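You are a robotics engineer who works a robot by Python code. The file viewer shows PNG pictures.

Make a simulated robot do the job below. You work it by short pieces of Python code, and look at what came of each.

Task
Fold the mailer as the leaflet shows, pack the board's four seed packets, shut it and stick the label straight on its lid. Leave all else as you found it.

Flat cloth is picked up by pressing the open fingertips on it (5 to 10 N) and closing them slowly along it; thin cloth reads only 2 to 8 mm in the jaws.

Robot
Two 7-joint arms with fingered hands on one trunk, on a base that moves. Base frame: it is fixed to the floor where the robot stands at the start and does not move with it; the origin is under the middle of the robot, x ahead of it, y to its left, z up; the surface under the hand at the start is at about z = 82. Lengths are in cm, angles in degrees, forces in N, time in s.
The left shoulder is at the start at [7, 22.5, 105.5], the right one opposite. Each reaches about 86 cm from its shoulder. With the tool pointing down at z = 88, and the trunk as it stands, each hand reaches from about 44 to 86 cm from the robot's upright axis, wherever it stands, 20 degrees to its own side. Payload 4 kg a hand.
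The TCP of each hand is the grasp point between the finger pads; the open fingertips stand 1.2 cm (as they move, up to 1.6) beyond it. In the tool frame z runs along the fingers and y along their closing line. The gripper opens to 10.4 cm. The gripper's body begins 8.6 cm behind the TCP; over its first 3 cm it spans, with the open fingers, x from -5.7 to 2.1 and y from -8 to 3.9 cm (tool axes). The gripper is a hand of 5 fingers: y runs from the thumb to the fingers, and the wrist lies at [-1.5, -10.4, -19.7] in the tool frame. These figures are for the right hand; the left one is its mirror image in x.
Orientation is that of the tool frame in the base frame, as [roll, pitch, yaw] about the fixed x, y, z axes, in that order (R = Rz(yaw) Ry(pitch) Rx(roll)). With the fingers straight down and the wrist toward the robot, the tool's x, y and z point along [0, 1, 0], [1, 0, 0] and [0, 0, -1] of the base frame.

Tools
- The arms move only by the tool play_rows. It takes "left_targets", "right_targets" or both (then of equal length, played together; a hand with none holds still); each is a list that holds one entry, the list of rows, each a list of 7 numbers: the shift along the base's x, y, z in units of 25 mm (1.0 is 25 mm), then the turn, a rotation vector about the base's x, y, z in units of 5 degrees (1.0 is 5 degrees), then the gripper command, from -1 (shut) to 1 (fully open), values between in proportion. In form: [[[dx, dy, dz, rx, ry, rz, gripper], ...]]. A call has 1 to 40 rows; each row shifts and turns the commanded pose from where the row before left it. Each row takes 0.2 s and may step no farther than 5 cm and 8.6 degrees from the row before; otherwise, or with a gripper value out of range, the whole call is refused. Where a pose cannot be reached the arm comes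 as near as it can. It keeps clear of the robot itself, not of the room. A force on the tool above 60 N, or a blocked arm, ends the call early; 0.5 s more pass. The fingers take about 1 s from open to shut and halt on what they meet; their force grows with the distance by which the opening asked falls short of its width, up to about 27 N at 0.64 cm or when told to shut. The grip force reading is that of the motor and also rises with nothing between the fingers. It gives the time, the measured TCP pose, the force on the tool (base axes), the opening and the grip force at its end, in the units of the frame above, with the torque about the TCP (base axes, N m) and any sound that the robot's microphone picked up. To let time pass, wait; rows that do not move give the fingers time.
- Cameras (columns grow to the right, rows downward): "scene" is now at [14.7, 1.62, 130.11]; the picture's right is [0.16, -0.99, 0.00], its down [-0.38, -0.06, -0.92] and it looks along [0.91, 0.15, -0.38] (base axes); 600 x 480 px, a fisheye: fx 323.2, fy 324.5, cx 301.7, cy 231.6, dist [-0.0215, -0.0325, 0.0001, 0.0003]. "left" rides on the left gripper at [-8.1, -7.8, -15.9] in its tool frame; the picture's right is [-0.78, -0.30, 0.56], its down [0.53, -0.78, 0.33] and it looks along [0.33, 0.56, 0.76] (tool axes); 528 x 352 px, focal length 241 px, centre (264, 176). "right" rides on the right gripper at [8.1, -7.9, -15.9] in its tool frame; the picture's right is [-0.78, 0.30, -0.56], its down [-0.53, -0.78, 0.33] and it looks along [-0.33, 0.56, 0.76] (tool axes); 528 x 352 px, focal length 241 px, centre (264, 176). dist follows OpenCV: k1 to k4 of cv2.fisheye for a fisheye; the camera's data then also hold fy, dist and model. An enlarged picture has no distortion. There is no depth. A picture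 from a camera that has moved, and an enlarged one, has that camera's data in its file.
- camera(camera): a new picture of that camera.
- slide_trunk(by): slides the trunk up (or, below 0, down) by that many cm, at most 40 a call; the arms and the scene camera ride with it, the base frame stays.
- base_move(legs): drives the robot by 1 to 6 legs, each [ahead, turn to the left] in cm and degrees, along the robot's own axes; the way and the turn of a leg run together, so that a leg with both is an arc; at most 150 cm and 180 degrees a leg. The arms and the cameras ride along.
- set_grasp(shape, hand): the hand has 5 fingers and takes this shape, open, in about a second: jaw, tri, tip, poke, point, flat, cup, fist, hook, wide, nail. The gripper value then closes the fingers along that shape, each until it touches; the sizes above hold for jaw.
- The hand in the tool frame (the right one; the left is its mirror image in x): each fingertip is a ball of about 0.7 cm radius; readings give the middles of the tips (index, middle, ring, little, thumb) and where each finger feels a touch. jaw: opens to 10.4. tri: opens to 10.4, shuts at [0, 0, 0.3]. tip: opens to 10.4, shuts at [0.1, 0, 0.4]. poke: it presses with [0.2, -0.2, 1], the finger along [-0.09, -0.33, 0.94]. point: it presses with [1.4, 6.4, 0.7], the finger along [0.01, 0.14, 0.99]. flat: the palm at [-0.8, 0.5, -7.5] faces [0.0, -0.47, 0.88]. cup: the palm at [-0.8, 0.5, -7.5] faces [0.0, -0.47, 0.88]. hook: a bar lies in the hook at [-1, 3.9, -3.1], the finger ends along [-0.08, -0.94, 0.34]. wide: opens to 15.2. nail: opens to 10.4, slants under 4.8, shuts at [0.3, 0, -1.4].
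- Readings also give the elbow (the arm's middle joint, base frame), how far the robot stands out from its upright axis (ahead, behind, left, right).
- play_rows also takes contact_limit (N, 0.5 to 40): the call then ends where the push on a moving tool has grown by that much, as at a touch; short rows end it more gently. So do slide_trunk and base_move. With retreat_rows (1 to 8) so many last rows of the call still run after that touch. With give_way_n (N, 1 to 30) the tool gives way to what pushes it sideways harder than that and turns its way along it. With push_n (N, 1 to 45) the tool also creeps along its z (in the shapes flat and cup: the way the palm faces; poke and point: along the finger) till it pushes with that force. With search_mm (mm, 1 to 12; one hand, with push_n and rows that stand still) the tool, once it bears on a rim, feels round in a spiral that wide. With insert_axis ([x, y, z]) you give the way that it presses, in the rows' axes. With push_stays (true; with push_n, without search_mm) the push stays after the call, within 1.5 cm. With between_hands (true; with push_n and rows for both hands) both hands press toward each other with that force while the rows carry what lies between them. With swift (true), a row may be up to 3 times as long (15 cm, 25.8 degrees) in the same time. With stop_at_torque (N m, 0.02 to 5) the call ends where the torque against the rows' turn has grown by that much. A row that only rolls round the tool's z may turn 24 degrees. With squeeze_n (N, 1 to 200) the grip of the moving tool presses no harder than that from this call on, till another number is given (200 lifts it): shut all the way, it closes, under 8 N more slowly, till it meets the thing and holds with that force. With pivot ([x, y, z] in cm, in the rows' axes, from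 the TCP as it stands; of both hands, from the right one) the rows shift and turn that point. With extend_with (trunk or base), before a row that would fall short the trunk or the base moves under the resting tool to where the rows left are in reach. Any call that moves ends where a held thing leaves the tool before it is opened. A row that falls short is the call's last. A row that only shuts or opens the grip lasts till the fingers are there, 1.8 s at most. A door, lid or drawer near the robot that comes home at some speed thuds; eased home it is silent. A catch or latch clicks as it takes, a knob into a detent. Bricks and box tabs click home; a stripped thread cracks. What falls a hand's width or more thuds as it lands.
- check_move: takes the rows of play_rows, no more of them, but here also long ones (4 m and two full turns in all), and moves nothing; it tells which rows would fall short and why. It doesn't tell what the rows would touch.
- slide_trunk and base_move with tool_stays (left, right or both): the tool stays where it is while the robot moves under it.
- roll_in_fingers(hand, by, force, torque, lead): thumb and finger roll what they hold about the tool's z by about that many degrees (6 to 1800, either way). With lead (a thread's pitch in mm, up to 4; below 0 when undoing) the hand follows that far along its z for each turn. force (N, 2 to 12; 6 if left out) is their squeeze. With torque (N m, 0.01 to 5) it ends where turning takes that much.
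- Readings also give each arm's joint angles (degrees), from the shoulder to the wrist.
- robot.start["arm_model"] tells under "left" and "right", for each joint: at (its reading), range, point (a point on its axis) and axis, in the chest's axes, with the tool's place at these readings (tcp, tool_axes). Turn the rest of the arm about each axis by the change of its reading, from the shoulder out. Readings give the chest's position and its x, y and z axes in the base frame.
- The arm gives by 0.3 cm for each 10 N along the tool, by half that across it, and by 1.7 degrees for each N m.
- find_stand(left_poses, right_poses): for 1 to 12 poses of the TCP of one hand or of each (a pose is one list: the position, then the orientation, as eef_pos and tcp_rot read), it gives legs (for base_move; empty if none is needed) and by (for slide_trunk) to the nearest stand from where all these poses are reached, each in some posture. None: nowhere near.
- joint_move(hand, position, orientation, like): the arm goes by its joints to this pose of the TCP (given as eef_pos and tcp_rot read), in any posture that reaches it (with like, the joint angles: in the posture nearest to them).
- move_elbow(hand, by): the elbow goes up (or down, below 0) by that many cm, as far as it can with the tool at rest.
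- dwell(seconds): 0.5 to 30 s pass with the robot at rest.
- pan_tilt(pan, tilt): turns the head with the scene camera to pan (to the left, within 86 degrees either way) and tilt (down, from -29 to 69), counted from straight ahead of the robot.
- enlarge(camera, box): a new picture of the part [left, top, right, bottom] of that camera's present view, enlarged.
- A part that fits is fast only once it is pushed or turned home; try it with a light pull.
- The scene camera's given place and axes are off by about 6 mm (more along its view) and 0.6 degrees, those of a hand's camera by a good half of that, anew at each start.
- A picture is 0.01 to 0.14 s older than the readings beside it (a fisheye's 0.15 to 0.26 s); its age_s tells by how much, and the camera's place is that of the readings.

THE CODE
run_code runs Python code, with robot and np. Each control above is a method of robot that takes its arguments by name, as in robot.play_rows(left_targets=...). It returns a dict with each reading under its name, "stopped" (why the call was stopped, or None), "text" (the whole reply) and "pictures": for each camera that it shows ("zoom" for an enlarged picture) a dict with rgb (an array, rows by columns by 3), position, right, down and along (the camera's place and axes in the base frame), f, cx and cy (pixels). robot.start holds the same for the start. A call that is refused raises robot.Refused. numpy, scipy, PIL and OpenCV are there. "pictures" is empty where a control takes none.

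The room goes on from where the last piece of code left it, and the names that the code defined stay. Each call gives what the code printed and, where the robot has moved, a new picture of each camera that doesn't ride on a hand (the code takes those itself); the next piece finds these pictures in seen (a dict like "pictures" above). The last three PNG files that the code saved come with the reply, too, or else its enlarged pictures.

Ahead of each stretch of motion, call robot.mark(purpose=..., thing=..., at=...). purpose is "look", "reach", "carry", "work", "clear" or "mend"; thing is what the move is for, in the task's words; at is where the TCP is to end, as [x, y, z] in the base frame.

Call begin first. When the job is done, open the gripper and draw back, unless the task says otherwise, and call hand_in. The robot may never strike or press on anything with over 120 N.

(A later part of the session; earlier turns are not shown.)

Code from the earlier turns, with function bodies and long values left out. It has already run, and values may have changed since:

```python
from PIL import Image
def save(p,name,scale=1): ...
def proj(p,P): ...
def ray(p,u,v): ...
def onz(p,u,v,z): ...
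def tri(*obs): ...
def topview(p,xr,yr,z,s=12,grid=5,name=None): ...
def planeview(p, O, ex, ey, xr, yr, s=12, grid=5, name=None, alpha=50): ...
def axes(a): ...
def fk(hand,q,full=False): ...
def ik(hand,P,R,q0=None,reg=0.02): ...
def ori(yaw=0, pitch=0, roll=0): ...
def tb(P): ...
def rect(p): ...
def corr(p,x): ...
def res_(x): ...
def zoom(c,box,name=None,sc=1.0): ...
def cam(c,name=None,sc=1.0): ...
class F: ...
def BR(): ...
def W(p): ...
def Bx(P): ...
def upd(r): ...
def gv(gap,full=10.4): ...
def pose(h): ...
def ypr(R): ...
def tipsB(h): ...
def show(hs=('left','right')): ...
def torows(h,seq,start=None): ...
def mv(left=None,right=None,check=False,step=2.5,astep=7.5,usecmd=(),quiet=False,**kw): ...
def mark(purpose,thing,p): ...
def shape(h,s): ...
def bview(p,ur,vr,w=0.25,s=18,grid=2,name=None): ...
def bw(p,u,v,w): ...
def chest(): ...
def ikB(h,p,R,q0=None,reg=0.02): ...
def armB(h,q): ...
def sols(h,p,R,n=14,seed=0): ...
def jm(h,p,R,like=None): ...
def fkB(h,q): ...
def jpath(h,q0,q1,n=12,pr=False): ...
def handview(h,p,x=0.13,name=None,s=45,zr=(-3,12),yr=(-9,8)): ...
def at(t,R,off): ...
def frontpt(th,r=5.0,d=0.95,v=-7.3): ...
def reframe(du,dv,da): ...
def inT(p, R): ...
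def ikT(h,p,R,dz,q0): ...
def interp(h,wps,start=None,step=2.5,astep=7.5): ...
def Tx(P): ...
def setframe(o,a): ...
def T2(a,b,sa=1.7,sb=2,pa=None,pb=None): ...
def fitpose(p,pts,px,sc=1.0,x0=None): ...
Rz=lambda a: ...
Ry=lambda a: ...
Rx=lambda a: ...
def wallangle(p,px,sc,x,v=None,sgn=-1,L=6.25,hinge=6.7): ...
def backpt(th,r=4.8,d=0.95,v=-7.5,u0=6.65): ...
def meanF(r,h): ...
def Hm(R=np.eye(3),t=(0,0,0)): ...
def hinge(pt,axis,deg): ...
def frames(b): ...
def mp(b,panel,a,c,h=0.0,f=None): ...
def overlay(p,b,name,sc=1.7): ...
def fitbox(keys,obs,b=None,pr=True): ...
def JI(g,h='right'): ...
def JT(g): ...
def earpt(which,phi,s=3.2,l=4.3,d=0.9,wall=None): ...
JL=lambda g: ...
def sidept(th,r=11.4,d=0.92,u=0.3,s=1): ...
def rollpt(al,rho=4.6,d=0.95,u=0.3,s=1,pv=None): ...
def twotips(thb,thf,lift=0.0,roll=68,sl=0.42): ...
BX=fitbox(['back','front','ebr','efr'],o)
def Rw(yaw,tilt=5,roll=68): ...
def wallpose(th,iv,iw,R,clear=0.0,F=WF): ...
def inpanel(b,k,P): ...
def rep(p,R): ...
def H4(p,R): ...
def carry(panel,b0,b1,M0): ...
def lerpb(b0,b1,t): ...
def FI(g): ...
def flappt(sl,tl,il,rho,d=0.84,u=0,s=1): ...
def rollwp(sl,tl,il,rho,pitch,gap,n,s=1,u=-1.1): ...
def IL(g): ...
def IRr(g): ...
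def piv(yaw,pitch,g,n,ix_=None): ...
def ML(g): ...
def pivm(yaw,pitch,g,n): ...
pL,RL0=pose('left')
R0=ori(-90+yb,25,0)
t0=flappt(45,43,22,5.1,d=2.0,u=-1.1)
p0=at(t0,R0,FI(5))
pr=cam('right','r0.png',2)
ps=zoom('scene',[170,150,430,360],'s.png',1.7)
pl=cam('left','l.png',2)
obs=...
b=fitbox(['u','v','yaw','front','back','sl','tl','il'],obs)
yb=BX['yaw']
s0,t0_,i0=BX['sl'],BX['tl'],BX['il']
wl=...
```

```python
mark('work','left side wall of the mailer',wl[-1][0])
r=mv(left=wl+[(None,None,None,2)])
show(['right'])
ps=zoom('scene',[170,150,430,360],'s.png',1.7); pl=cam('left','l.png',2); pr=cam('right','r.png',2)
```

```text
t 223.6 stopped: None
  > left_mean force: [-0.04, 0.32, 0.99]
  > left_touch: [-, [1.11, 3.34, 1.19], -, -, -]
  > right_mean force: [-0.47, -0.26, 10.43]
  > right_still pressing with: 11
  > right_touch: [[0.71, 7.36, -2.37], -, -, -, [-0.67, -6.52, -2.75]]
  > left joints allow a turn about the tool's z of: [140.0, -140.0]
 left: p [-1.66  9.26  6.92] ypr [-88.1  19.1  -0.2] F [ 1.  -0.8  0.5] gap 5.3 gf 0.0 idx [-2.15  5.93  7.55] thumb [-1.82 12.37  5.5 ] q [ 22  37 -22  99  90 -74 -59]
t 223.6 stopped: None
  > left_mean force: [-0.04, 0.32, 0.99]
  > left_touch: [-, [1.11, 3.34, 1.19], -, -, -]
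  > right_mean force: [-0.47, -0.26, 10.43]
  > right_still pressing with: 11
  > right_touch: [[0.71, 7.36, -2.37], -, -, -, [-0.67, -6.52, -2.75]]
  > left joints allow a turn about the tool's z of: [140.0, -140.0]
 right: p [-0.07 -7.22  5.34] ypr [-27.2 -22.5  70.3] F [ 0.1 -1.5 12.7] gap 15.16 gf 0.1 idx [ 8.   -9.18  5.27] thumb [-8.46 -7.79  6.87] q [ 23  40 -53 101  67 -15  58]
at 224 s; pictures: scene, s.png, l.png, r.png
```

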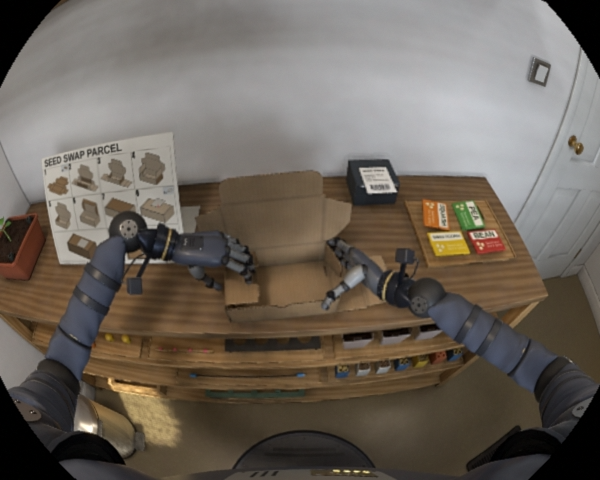

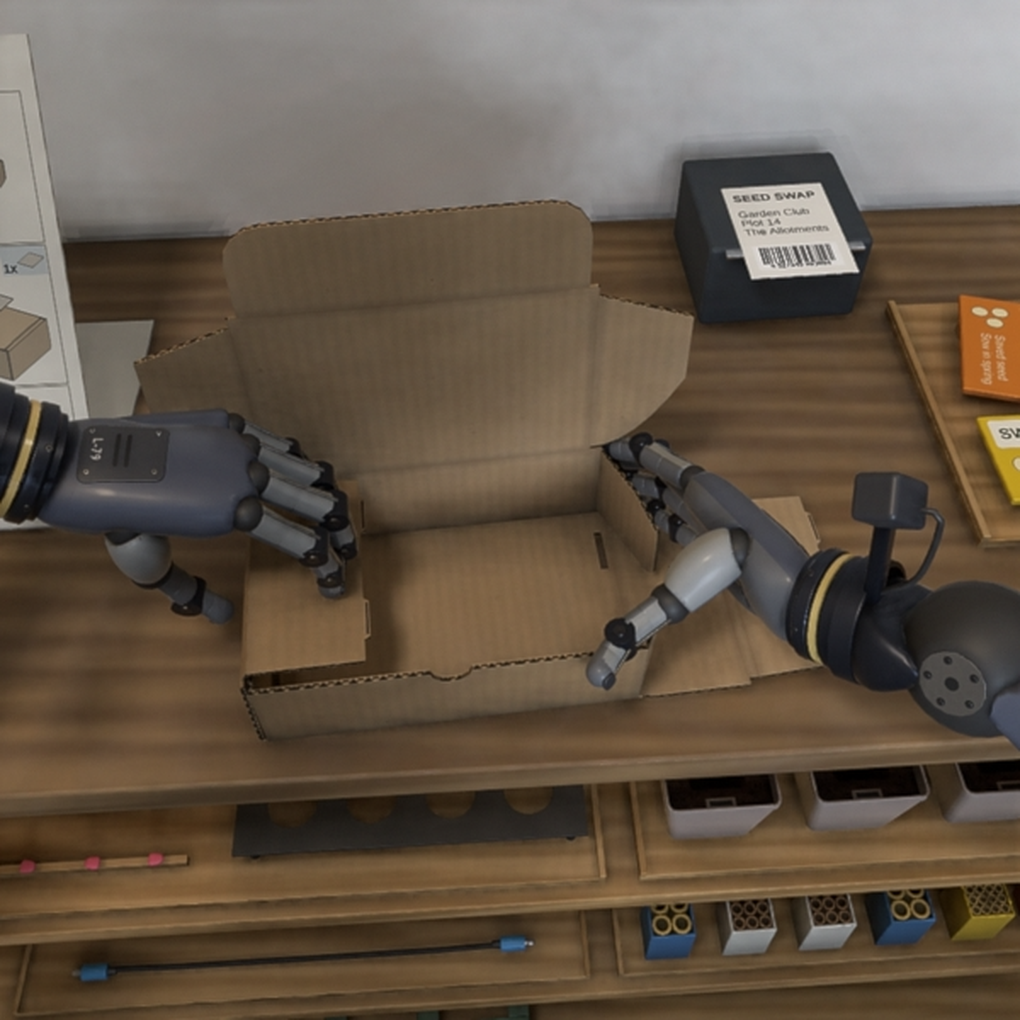

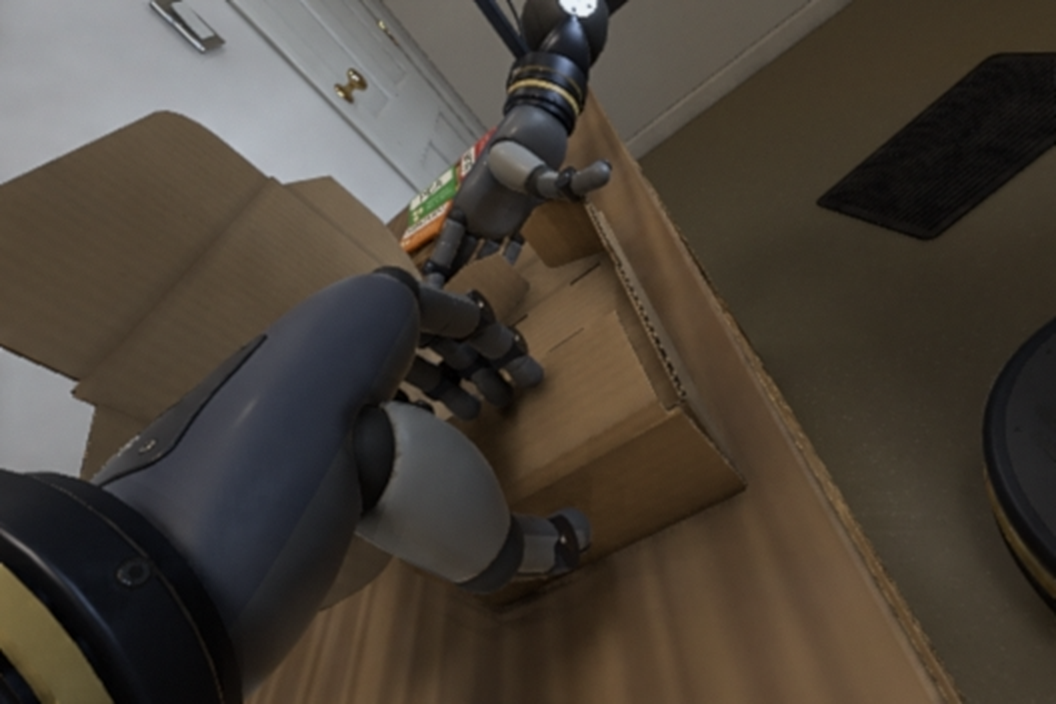

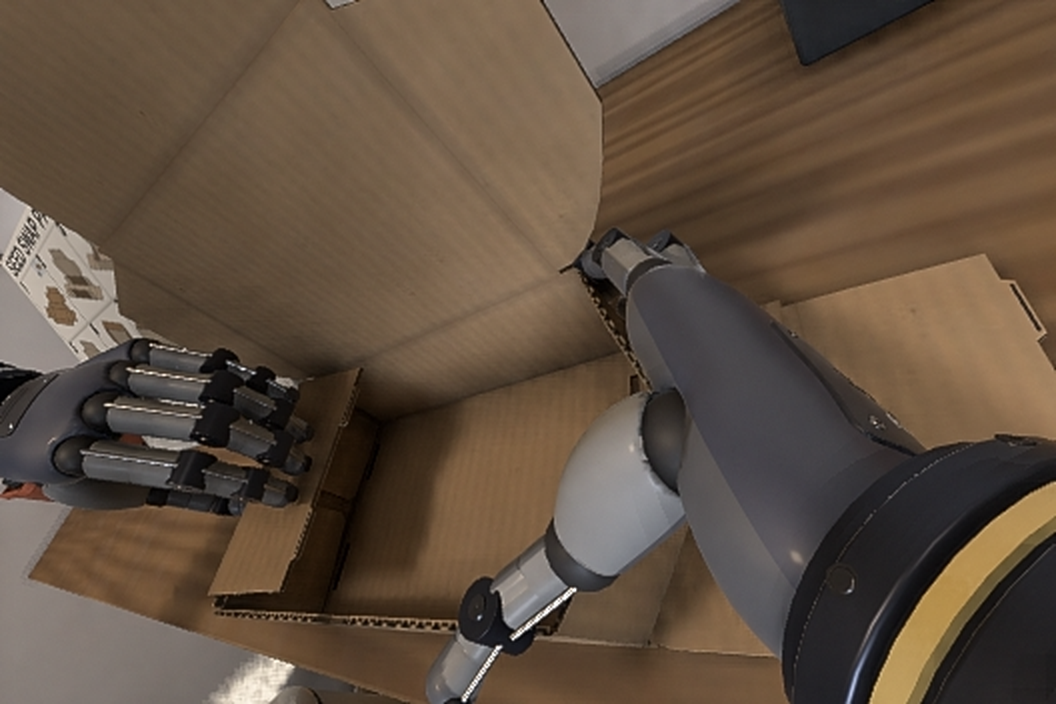

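```python
wl=[rollwp(*a) for a in [(91,50,55,4.55,15,5.0,2),(91,58,62,4.4,11,4.5,2),(91,65,70,4.25,7,3.7,2),(90.5,73,77,4.1,4,2.8,2)]]
for w in wl: g=(w[2]+1)*5.2; print(np.round(w[0],2), np.round(w[0]+w[1]@FI(g),2),np.round(w[0]+w[1]@[0,-g/2-0.7,0.25],2))
mark('work','left inner wall of the mailer',wl[-1][0])
r=mv(left=wl+[(None,None,None,1)],contact_limit=14)
show(['right'])
ps=zoom('scene',[170,150,430,360],'s.png',1.7); pl=cam('left','l.png',2); pr=cam('right','r.png',2)
```

```text
[-1.57  8.99  5.86] [-1.45  5.81  6.35] [-1.69 12.02  4.79]
[-1.58  9.12  4.96] [-1.47  6.16  5.18] [-1.69 11.97  4.15]
[-1.59  9.34  4.22] [-1.49  6.77  4.18] [-1.68 11.84  3.66]
[-1.6   9.72  3.62] [-1.52  7.6   3.42] [-1.68 11.8   3.23]
t 226.0 stopped: None
  > left_touch: [[-0.67, 1.71, 0.64], -, [2.78, 1.54, 0.34], -, [0.01, -1.11, 0.27]]
  > right_still pressing with: 11
  > right_touch: [[0.81, 7.37, -2.41], -, -, -, [-0.71, -6.5, -2.7]]
  > left joints allow a turn about the tool's z of: [150.0, -140.0]
 left: p [-1.52 10.03  3.77] ypr [-87.7   3.9   0.1] F [0.1 1.  1.2] gap 3.05 gf 8.5 idx [-1.98  7.8   3.57] thumb [-1.59 11.79  3.45] q [ 27  37 -31 100  77 -78 -50]
t 226.0 stopped: None
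  > left_touch: [[-0.67, 1.71, 0.64], -, [2.78, 1.54, 0.34], -, [0.01, -1.11, 0.27]]
  > right_still pressing with: 11
  > right_touch: [[0.81, 7.37, -2.41], -, -, -, [-0.71, -6.5, -2.7]]
  > left joints allow a turn about the tool's z of: [150.0, -140.0]
 right: p [-0.1  -7.21  5.34] ypr [-27.3 -22.7  70.2] F [-0.6  0.  11.9] gap 15.16 gf 0.1 idx [ 8.09 -9.16  5.2 ] thumb [-8.48 -7.79  6.89] q [ 23  40 -53 101  67 -15  59]
at 227 s; pictures: scene, s.png, l.png, r.png
```

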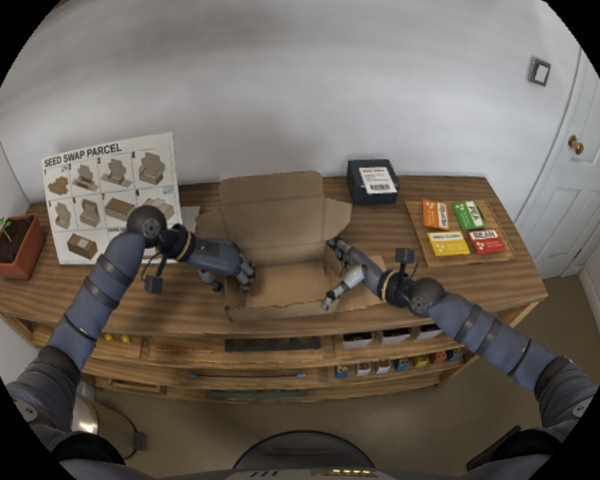

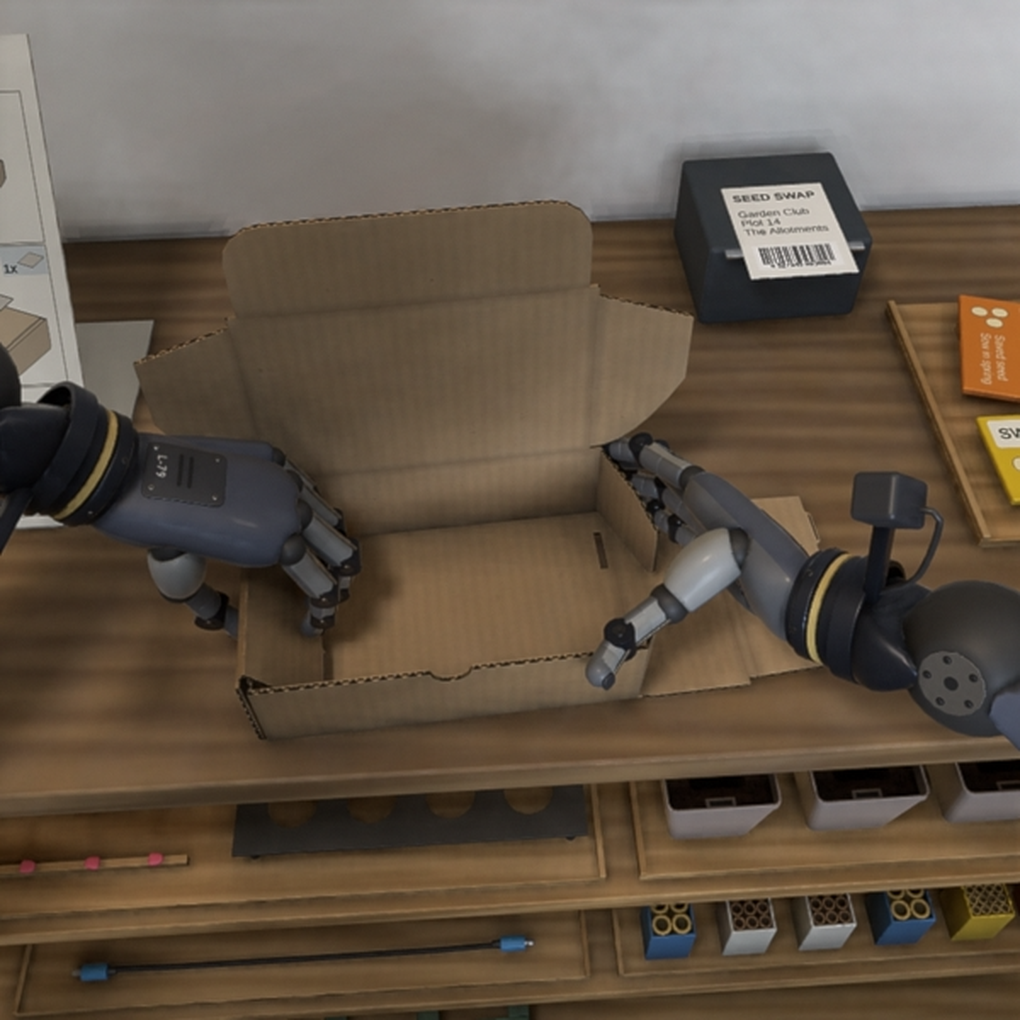

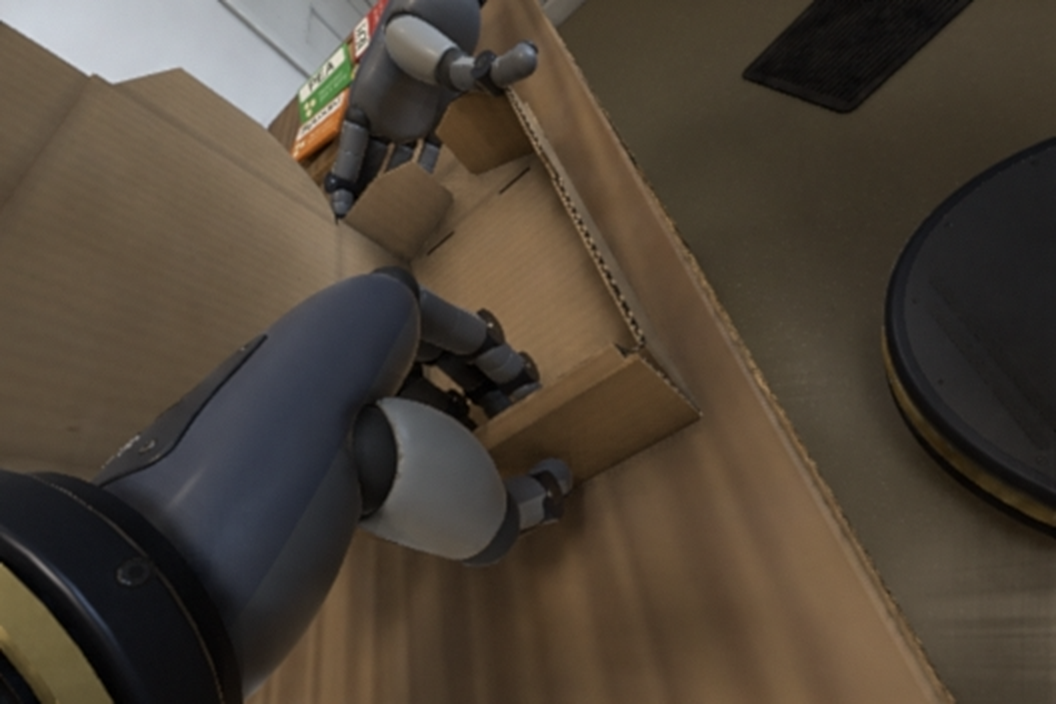

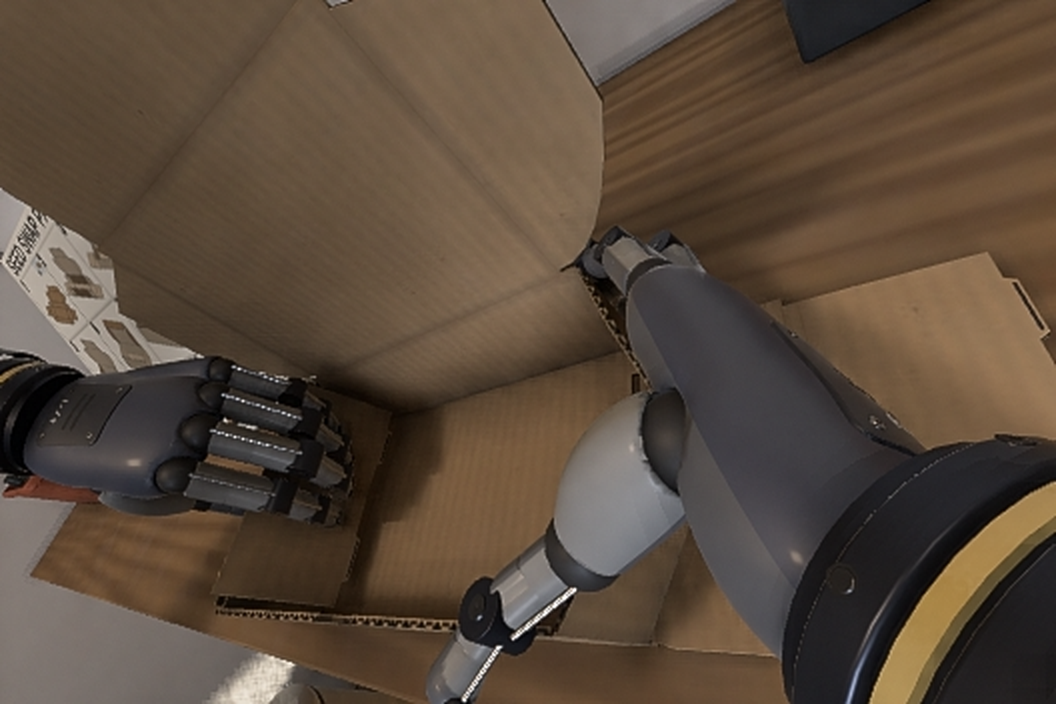

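```python
pc,Rc=pose('left'); Rf=ori(-90+yb,0,0)
wl=[((pc[0],10.3,3.5),ori(-90+yb,2.5,0),gv(2.0),2),((pc[0],10.55,3.3),ori(-90+yb,1,0),gv(1.1),2),((pc[0],10.72,3.15),Rf,-1,2),(None,None,None,3)]
mark('work','left inner wall of the mailer',wl[2][0])
r=mv(left=wl)
print(r['text'][:1500])
ps=zoom('scene',[170,150,430,360],'s.png',1.7); pl=cam('left','l.png',2); pr=cam('right','r.png',2)
```

```text
t 229.4 stopped: None
  > left_mean force: [0.4, 1.97, 4.32]
  > left_touch: [[-0.53, 1.12, 0.34], [1.17, 1.07, 0.3], [2.76, 0.99, 0.05], -, [0.14, -0.16, -0.02]]
  > right_mean force: [-0.17, -0.56, 10.19]
  > right_still pressing with: 11
  > right_touch: [[0.72, 7.36, -2.48], -, -, -, [-0.7, -6.46, -2.65]]
  > left joints allow a turn about the tool's z of: [150.0, -150.0]
 left: p [-1.53 10.79  3.3 ] ypr [-88.    0.4   0. ] F [-0.3  2.5  3.9] gap 1.67 gf 26.8 idx [-1.93  9.25  3.04] thumb [-1.48 11.52  3.33] q [ 28  37 -32 100  75 -79 -49]
t: 229.4
left_eef_pos: [58.98, 37.8, 85.3]
left_tcp_rot: [179.6, 0.0, -14.8]
left_ft_force: [0.4, 2.5, 3.9]
left_mean force: [0.4, 1.97, 4.32]
left_torque: [-0.03, 0.01, -0.1]
left_finger_gap: 1.67
left_grip_force: 26.8
left_shape: jaw
left_fingertips: [[-0.45, 1.53, 0.27], [1.24, 1.47, 0.18], [2.79, 1.45, -0.01], [4.25, 1.5, -1.15], [0.07, -0.72, -0.04]]
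left_touch: [[-0.53, 1.12, 0.34], [1.17, 1.07, 0.3], [2.76, 0.99, 0.05], -, [0.14, -0.16, -0.02]]
left_joint angles: [28.3, 37.1, -32.2, 100.3, 74.6, -79.2, -49.2]
left_elbow: [44.34, 71.46, 98.87]
right_eef_pos: [55.15, 20.14, 87.36]
right_tcp_rot: [-157.3, -70.2, 45.8]
right_ft_force: [-0.1, -0.7, 9.9]
right_mean force: [-0.17, -0.56, 10.19]
right_still pressing with: 11
right_torque: [0.03, 0.79, -0.01]
right_finger_gap: 15.16
right_grip_force: 0.1
right_shape: wide
right_fingertips: [[0.56, 8.2, -1.52], [-1.11, 8.25, -1.27], [-2.84, 8.39, -1.7], [-4.44, 7.72, -3.73], [-0.02, -8.41, -1.49]]
right_touch: [[0.72, 7.36, -2.48], -, -, -, [-0.7, -6.46, -2.65]]
right_joint angles: [23.1, 39.9, -52.6, 100.6, 67.3, -15.2, 58.6]
right_elbow: [10.26, -5.24, 97.92]
left joints allow a turn about the tool's z of: [150.0, -150.0]
trunk travel left (down, up): [-71.2, 22.8]
robot x, y, heading: [9.1, 41.31, -21.8]
stands out: [60.2, 27.0, 49.6, 50.5]
chest position: [9.03, 41.17, 121.79]
chest axes: [[0.9269, -0.3754, 0.0013], [0.3754, 0.9269, -0.0001], [-0.0011, 0.0006, 1.0]]
head pan, tilt: [0.1, 48.0]
at 229 s; pictures: scene, s.png, l.png, r.png
```

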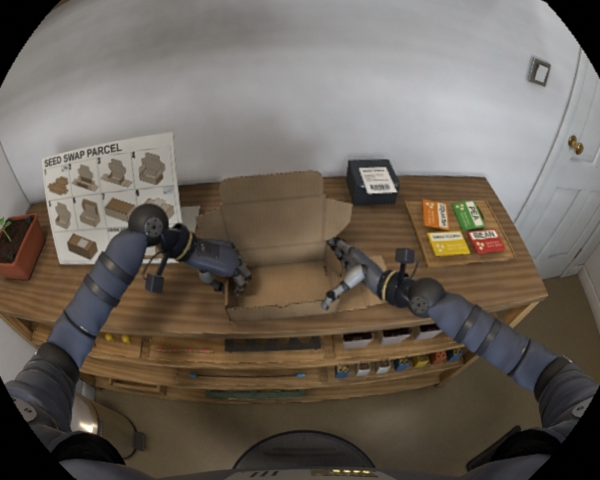

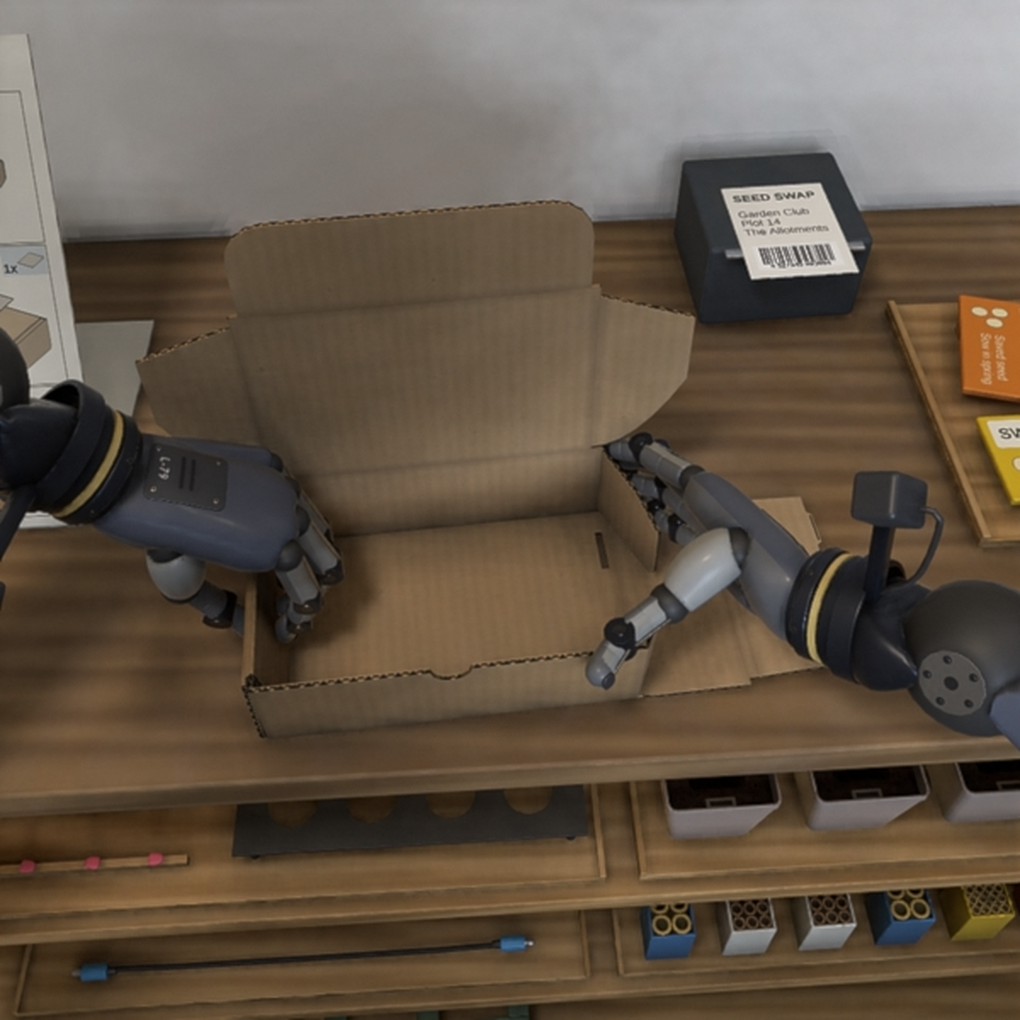

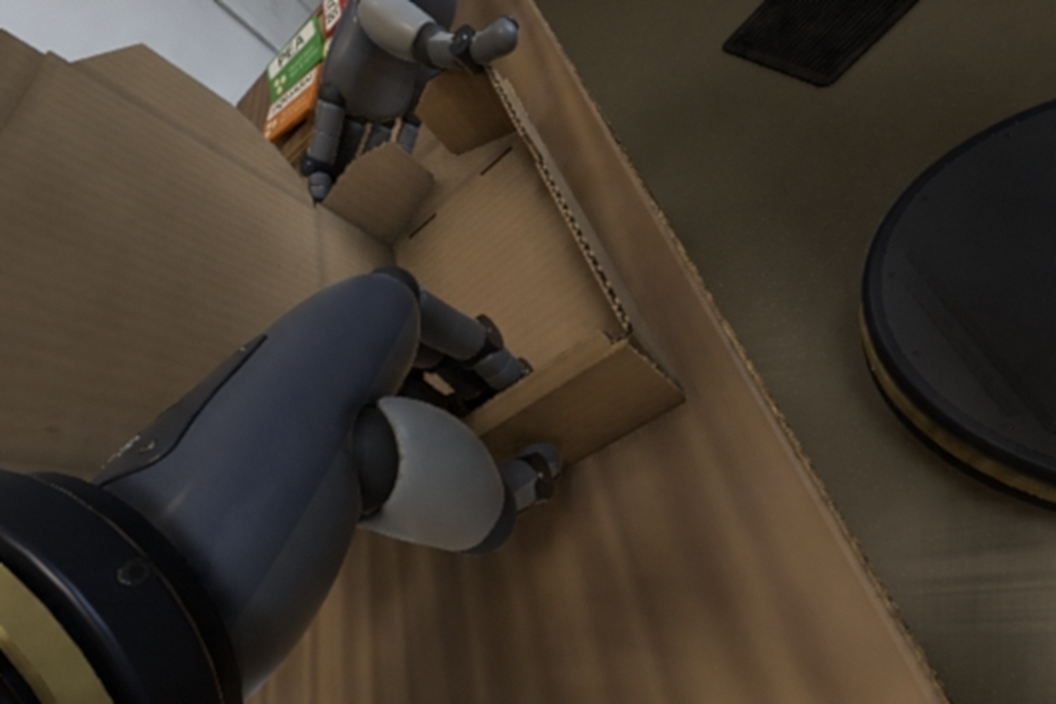

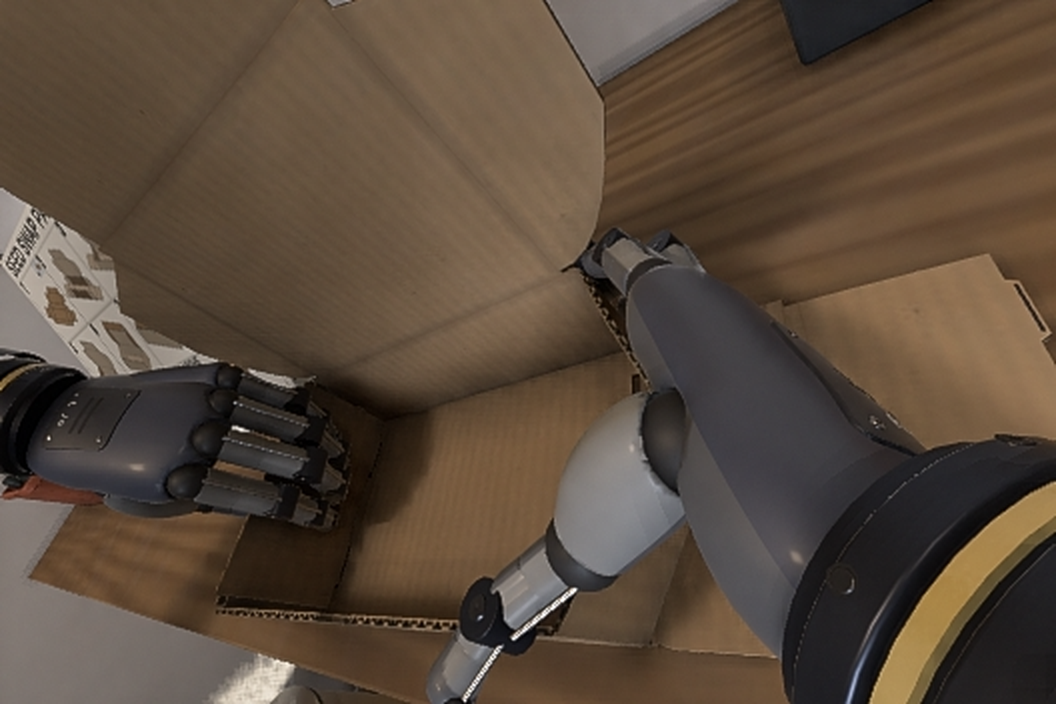

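```python
z1=zoom('right',[100,195,220,315],'z1.png',2.5)
z2=zoom('scene',[222,275,272,325],'z2.png',1.5)
z3=zoom('left',[280,140,350,210],'z3.png',2)
```

```text
at 229 s; pictures: z1.png, z2.png, z3.png
```

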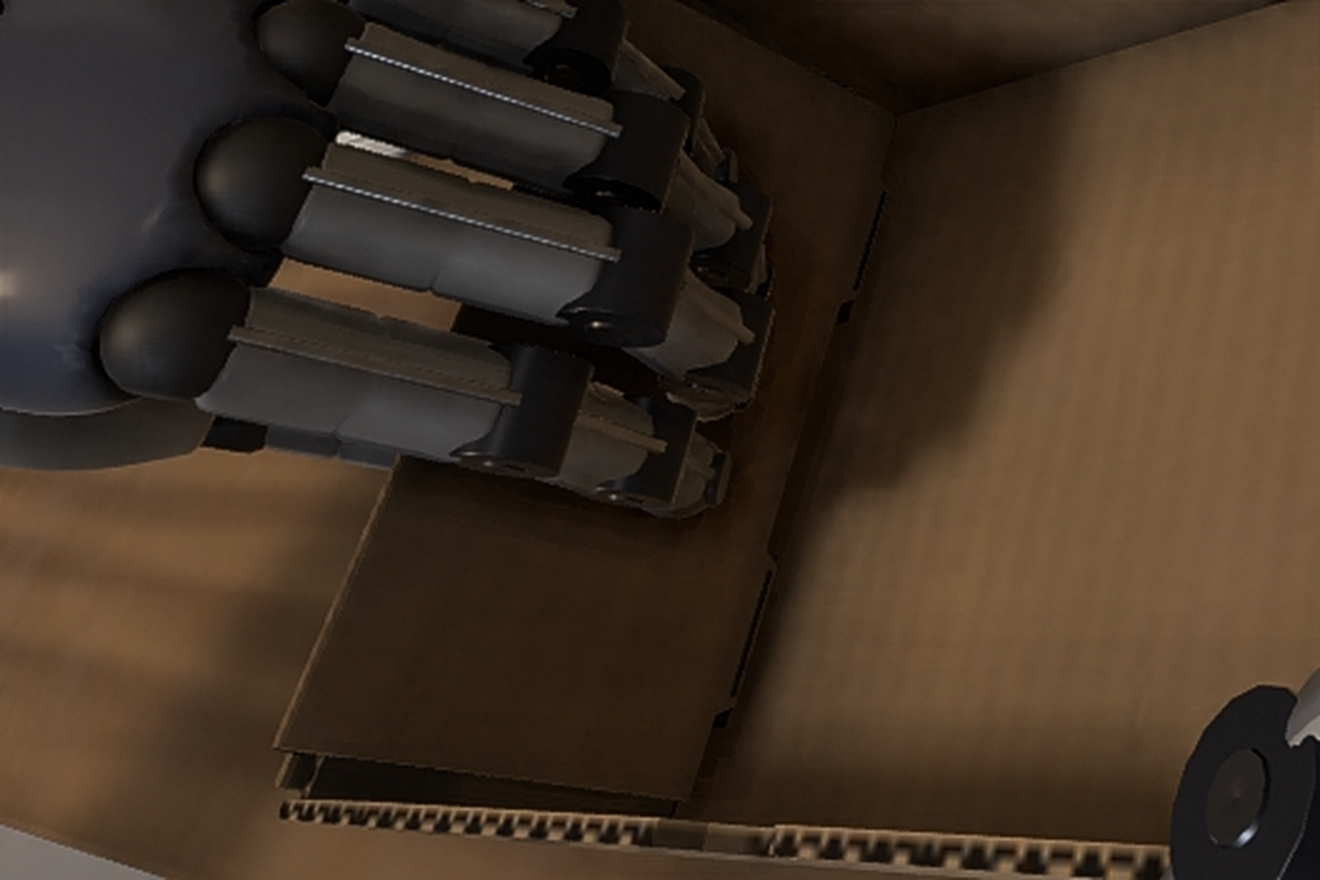

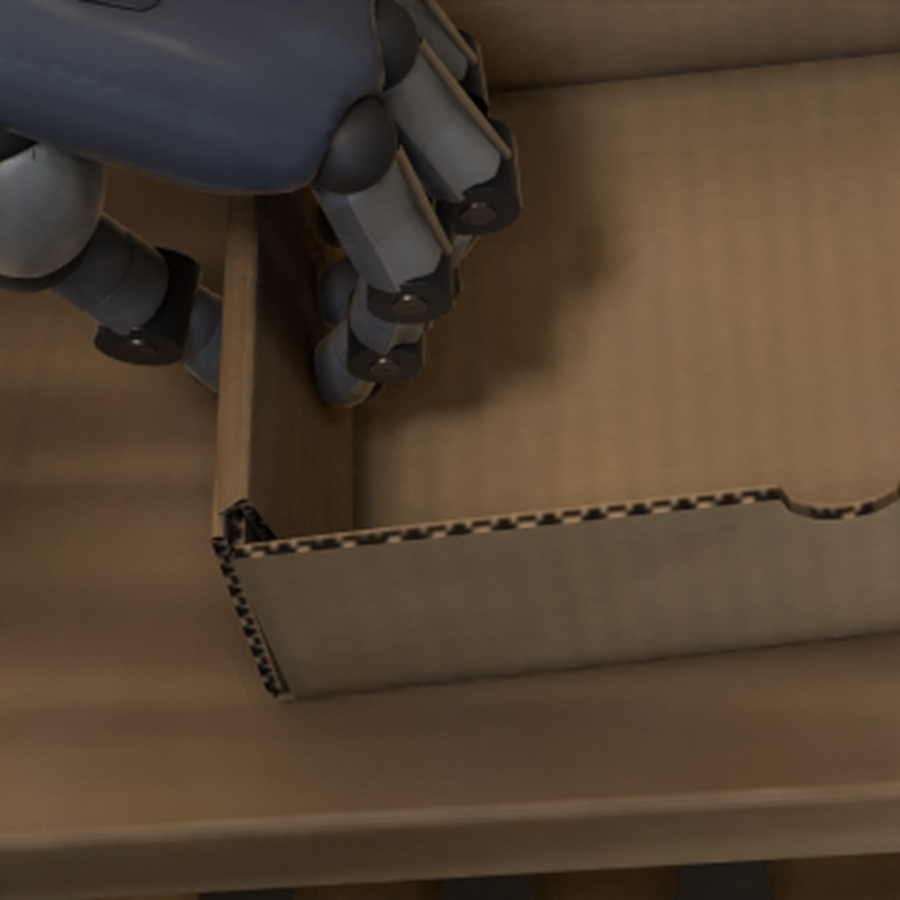

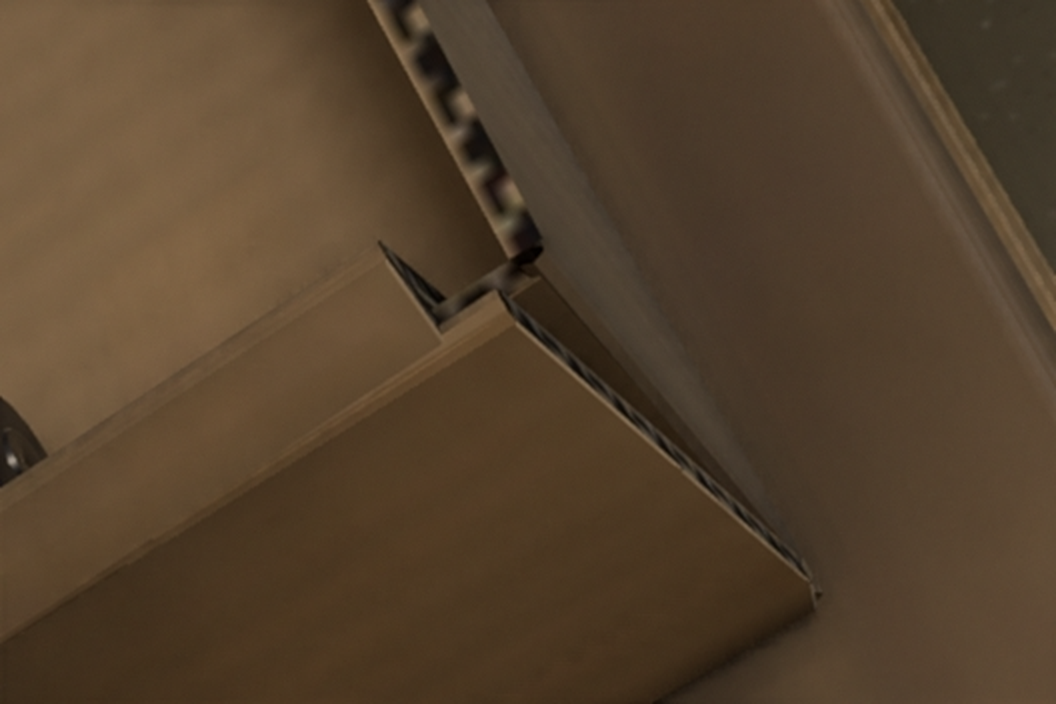

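```python
Ff=frames(BX)['floor']
def onu(p,sc,px,u):
    o=Bx(p['position']); d=BR().T@ray(p,px[0]/sc,px[1]/sc); Fi=np.linalg.inv(Ff); o=(Fi@np.append(o,1))[:3]; d=Fi[:3,:3]@d
    return o+d*(u-o[0])/d[0]+[0,0,0.14]
for n,px,u in (('strip outer',(441,335),-6.4),('strip inner',(380,241),-6.4),('ow top in',(500,292),-6.7),('ow top out',(517,322),-6.7),('ow bottom',(812,607),-6.7)): print('L',n,np.round(onu(z3,2,px,u),2))
for n,px,u in (('strip outer',(222,516),-6.4),('strip inner',(245,501),-6.4),('ow top',(214,541),-6.7),('ow bottom',(272,694),-6.7),('inner bottom',(353,470),None)):
    if u: print('S',n,np.round(onu(z2,1.5,px,u),2))
def onw(p,sc,px,w):
    P=Bx(onz(p,px[0]/sc,px[1]/sc,82+w)); return (np.linalg.inv(Ff)@np.append(P,1))[:3]+[0,0,0.14]
for w in (0.28,0.6): print(w,'scene inner bottom',np.round(onw(z2,1.5,(353,470),w),2),'R tab',np.round(onw(z1,2.5,(776,567),w),2),np.round(onw(z1,2.5,(735,706),w),2),'slot end',np.round(onw(z1,2.5,(725,726),w),2),'wall foot',np.round(onw(z1,2.5,(690,798),w),2))
im=Image.fromarray(z1['rgb']).crop((250,60,380,340)); a=np.asarray(im).astype(float); a=np.clip((a/90)**0.8*255,0,255).astype('uint8'); Image.fromarray(a).resize((520,1120),Image.LANCZOS).save('t1.png')
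z4=zoom('right',[155,245,185,275],'z4.png',2); a=np.clip((z4['rgb'].astype(float)/90)**0.8*255,0,255).astype('uint8'); Image.fromarray(a).resize((1056,704),Image.LANCZOS).save('t2.png')
```

```text
L strip outer [-6.4  11.22  7.45]
L strip inner [-6.4  10.66  7.75]
L ow top in [-6.7  10.85  6.88]
L ow top out [-6.7  11.07  6.85]
L ow bottom [-6.7  11.57  2.07]
S strip outer [-6.4  10.64  6.58]
S strip inner [-6.4  10.17  7.  ]
S ow top [-6.7  10.81  6.3 ]
S ow bottom [-6.7  10.84  0.42]
0.28 scene inner bottom [-2.14  9.43  0.28] R tab [-2.16  9.93  0.28] [-4.39  9.9   0.28] slot end [-4.7  10.02  0.28] wall foot [-5.78 10.39  0.28]
0.6 scene inner bottom [-2.33  9.38  0.6 ] R tab [-2.26  9.43  0.6 ] [-4.46  9.41  0.6 ] slot end [-4.76  9.52  0.6 ] wall foot [-5.82  9.89  0.6 ]
at 229 s; pictures: t1.png, z4.png, t2.png
```

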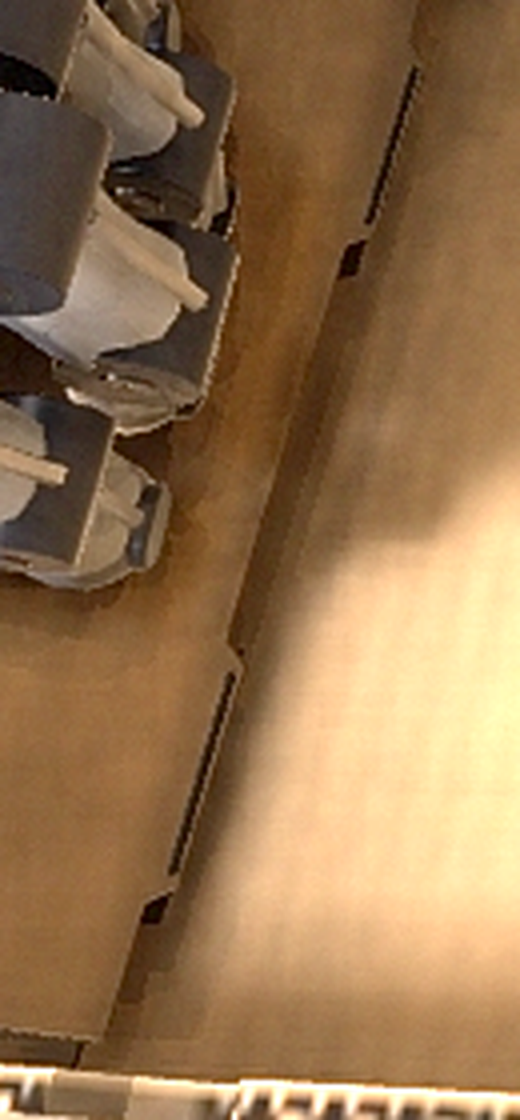

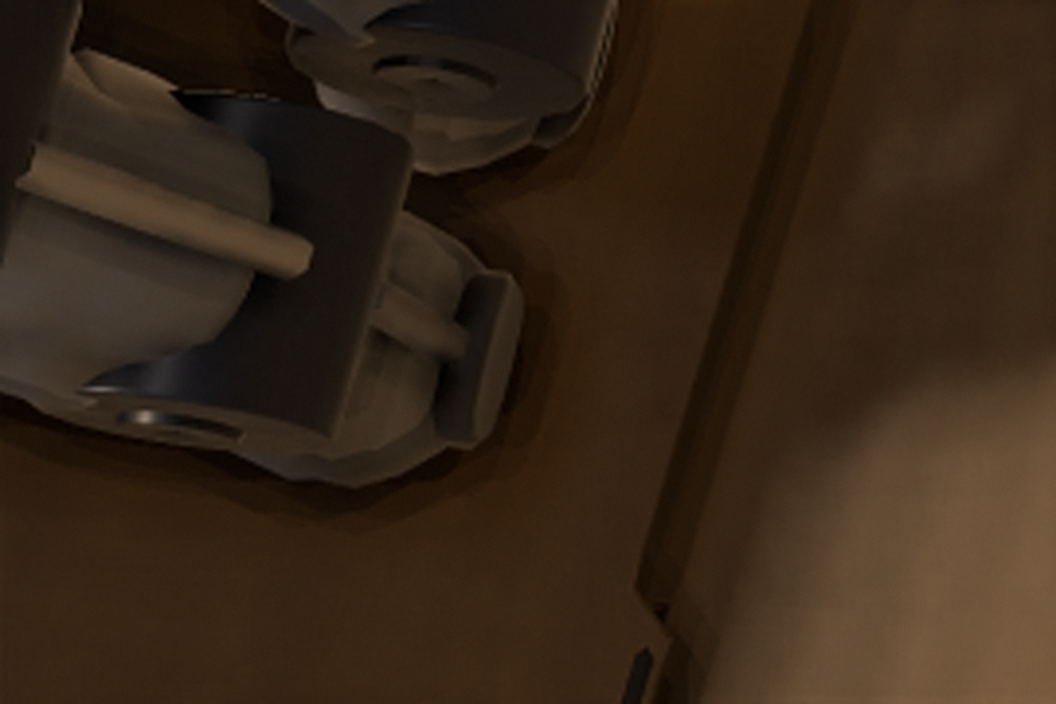

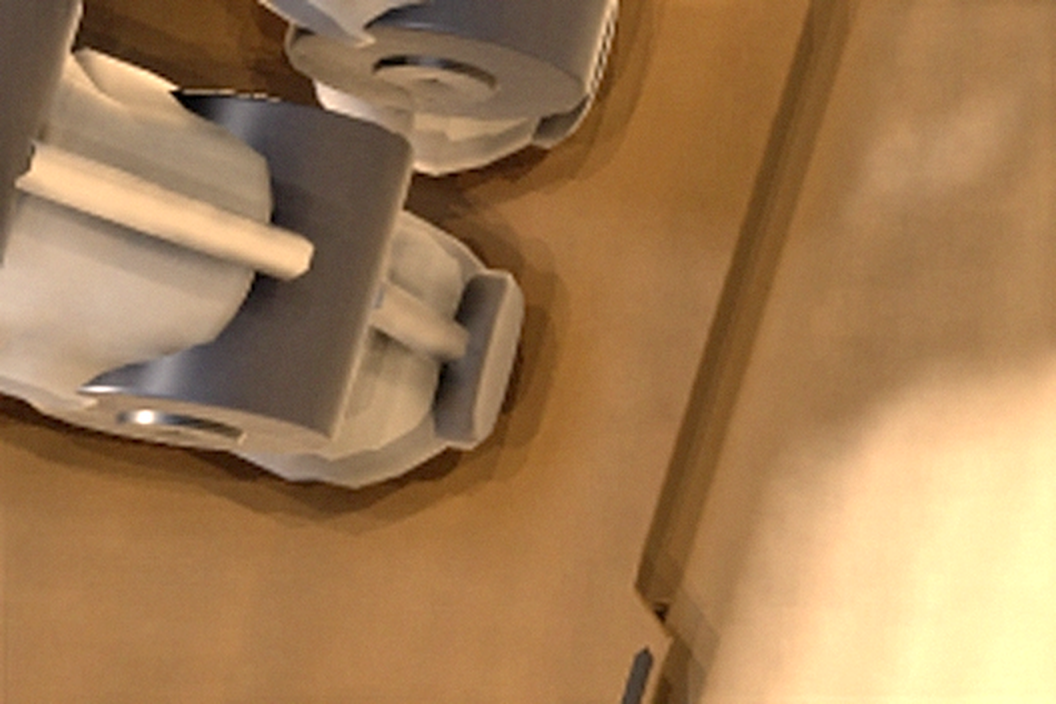

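```python
pc,Rc=pose('left'); off=np.array([0,0.4,0.15]); c0=pc+Rc@off
wl=[]
for k,(pt,dz) in enumerate(((-3,0.5),(-7,0.9),(-11,1.1),(-15,1.2))):
    R=ori(-90+yb,pt,0); wl.append((at(c0+[0,0.05*(k+1),-dz],R,off),R,None,1))
mv(left=wl,check=True)
mark('work','left inner wall of the mailer',wl[-1][0])
r=mv(left=wl+[(None,None,None,3)])
print([l for l in r['text'].split('\n') if 'sound' in l.lower() or 'click' in l.lower() or 'left_fingertips' in l])
z1=zoom('right',[100,195,220,315],'z1.png',2.5)
z2=zoom('scene',[222,275,272,325],'z2.png',1.5)
```

```text
4 rows: every row is in reach
left fingertips at the last pose, as now bent (base frame): [[58.2, 36.7, 83.3], [59.8, 36.3, 83.4], [61.4, 35.8, 83.6], [62.7, 35.1, 84.7], [59.3, 38.5, 84.1]]
t 230.9 stopped: None
  > left_mean force: [0.13, 1.7, 21.66]
  > left_touch: [[-0.64, 0.66, 0.32], [1.11, 0.65, 0.3], [2.7, 0.75, -0.02], -, [0.06, -0.28, -0.1]]
  > right_mean force: [1.17, -0.89, 11.87]
  > right_still pressing with: 11
  > right_touch: [[0.7, 7.44, -2.42], -, -, -, [-0.74, -6.55, -2.56]]
  > left joints allow a turn about the tool's z of: [150.0, -140.0]
 left: p [-1.5  10.7   3.05] ypr [-87.4 -14.6   0.8] F [-0.   3.1 22.2] gap 1.48 gf 26.7 idx [-2.15  9.6   2.55] thumb [-1.58 11.43  3.25] q [ 36  34 -41 101  63 -88 -39]
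['left_fingertips: [[-0.71, 1.16, 0.2], [1.11, 1.33, 0.06], [2.7, 1.17, -0.05], [4.17, 1.5, -1.17], [-0.04, -0.76, -0.01]]']
at 231 s; pictures: scene, z1.png, z2.png
```

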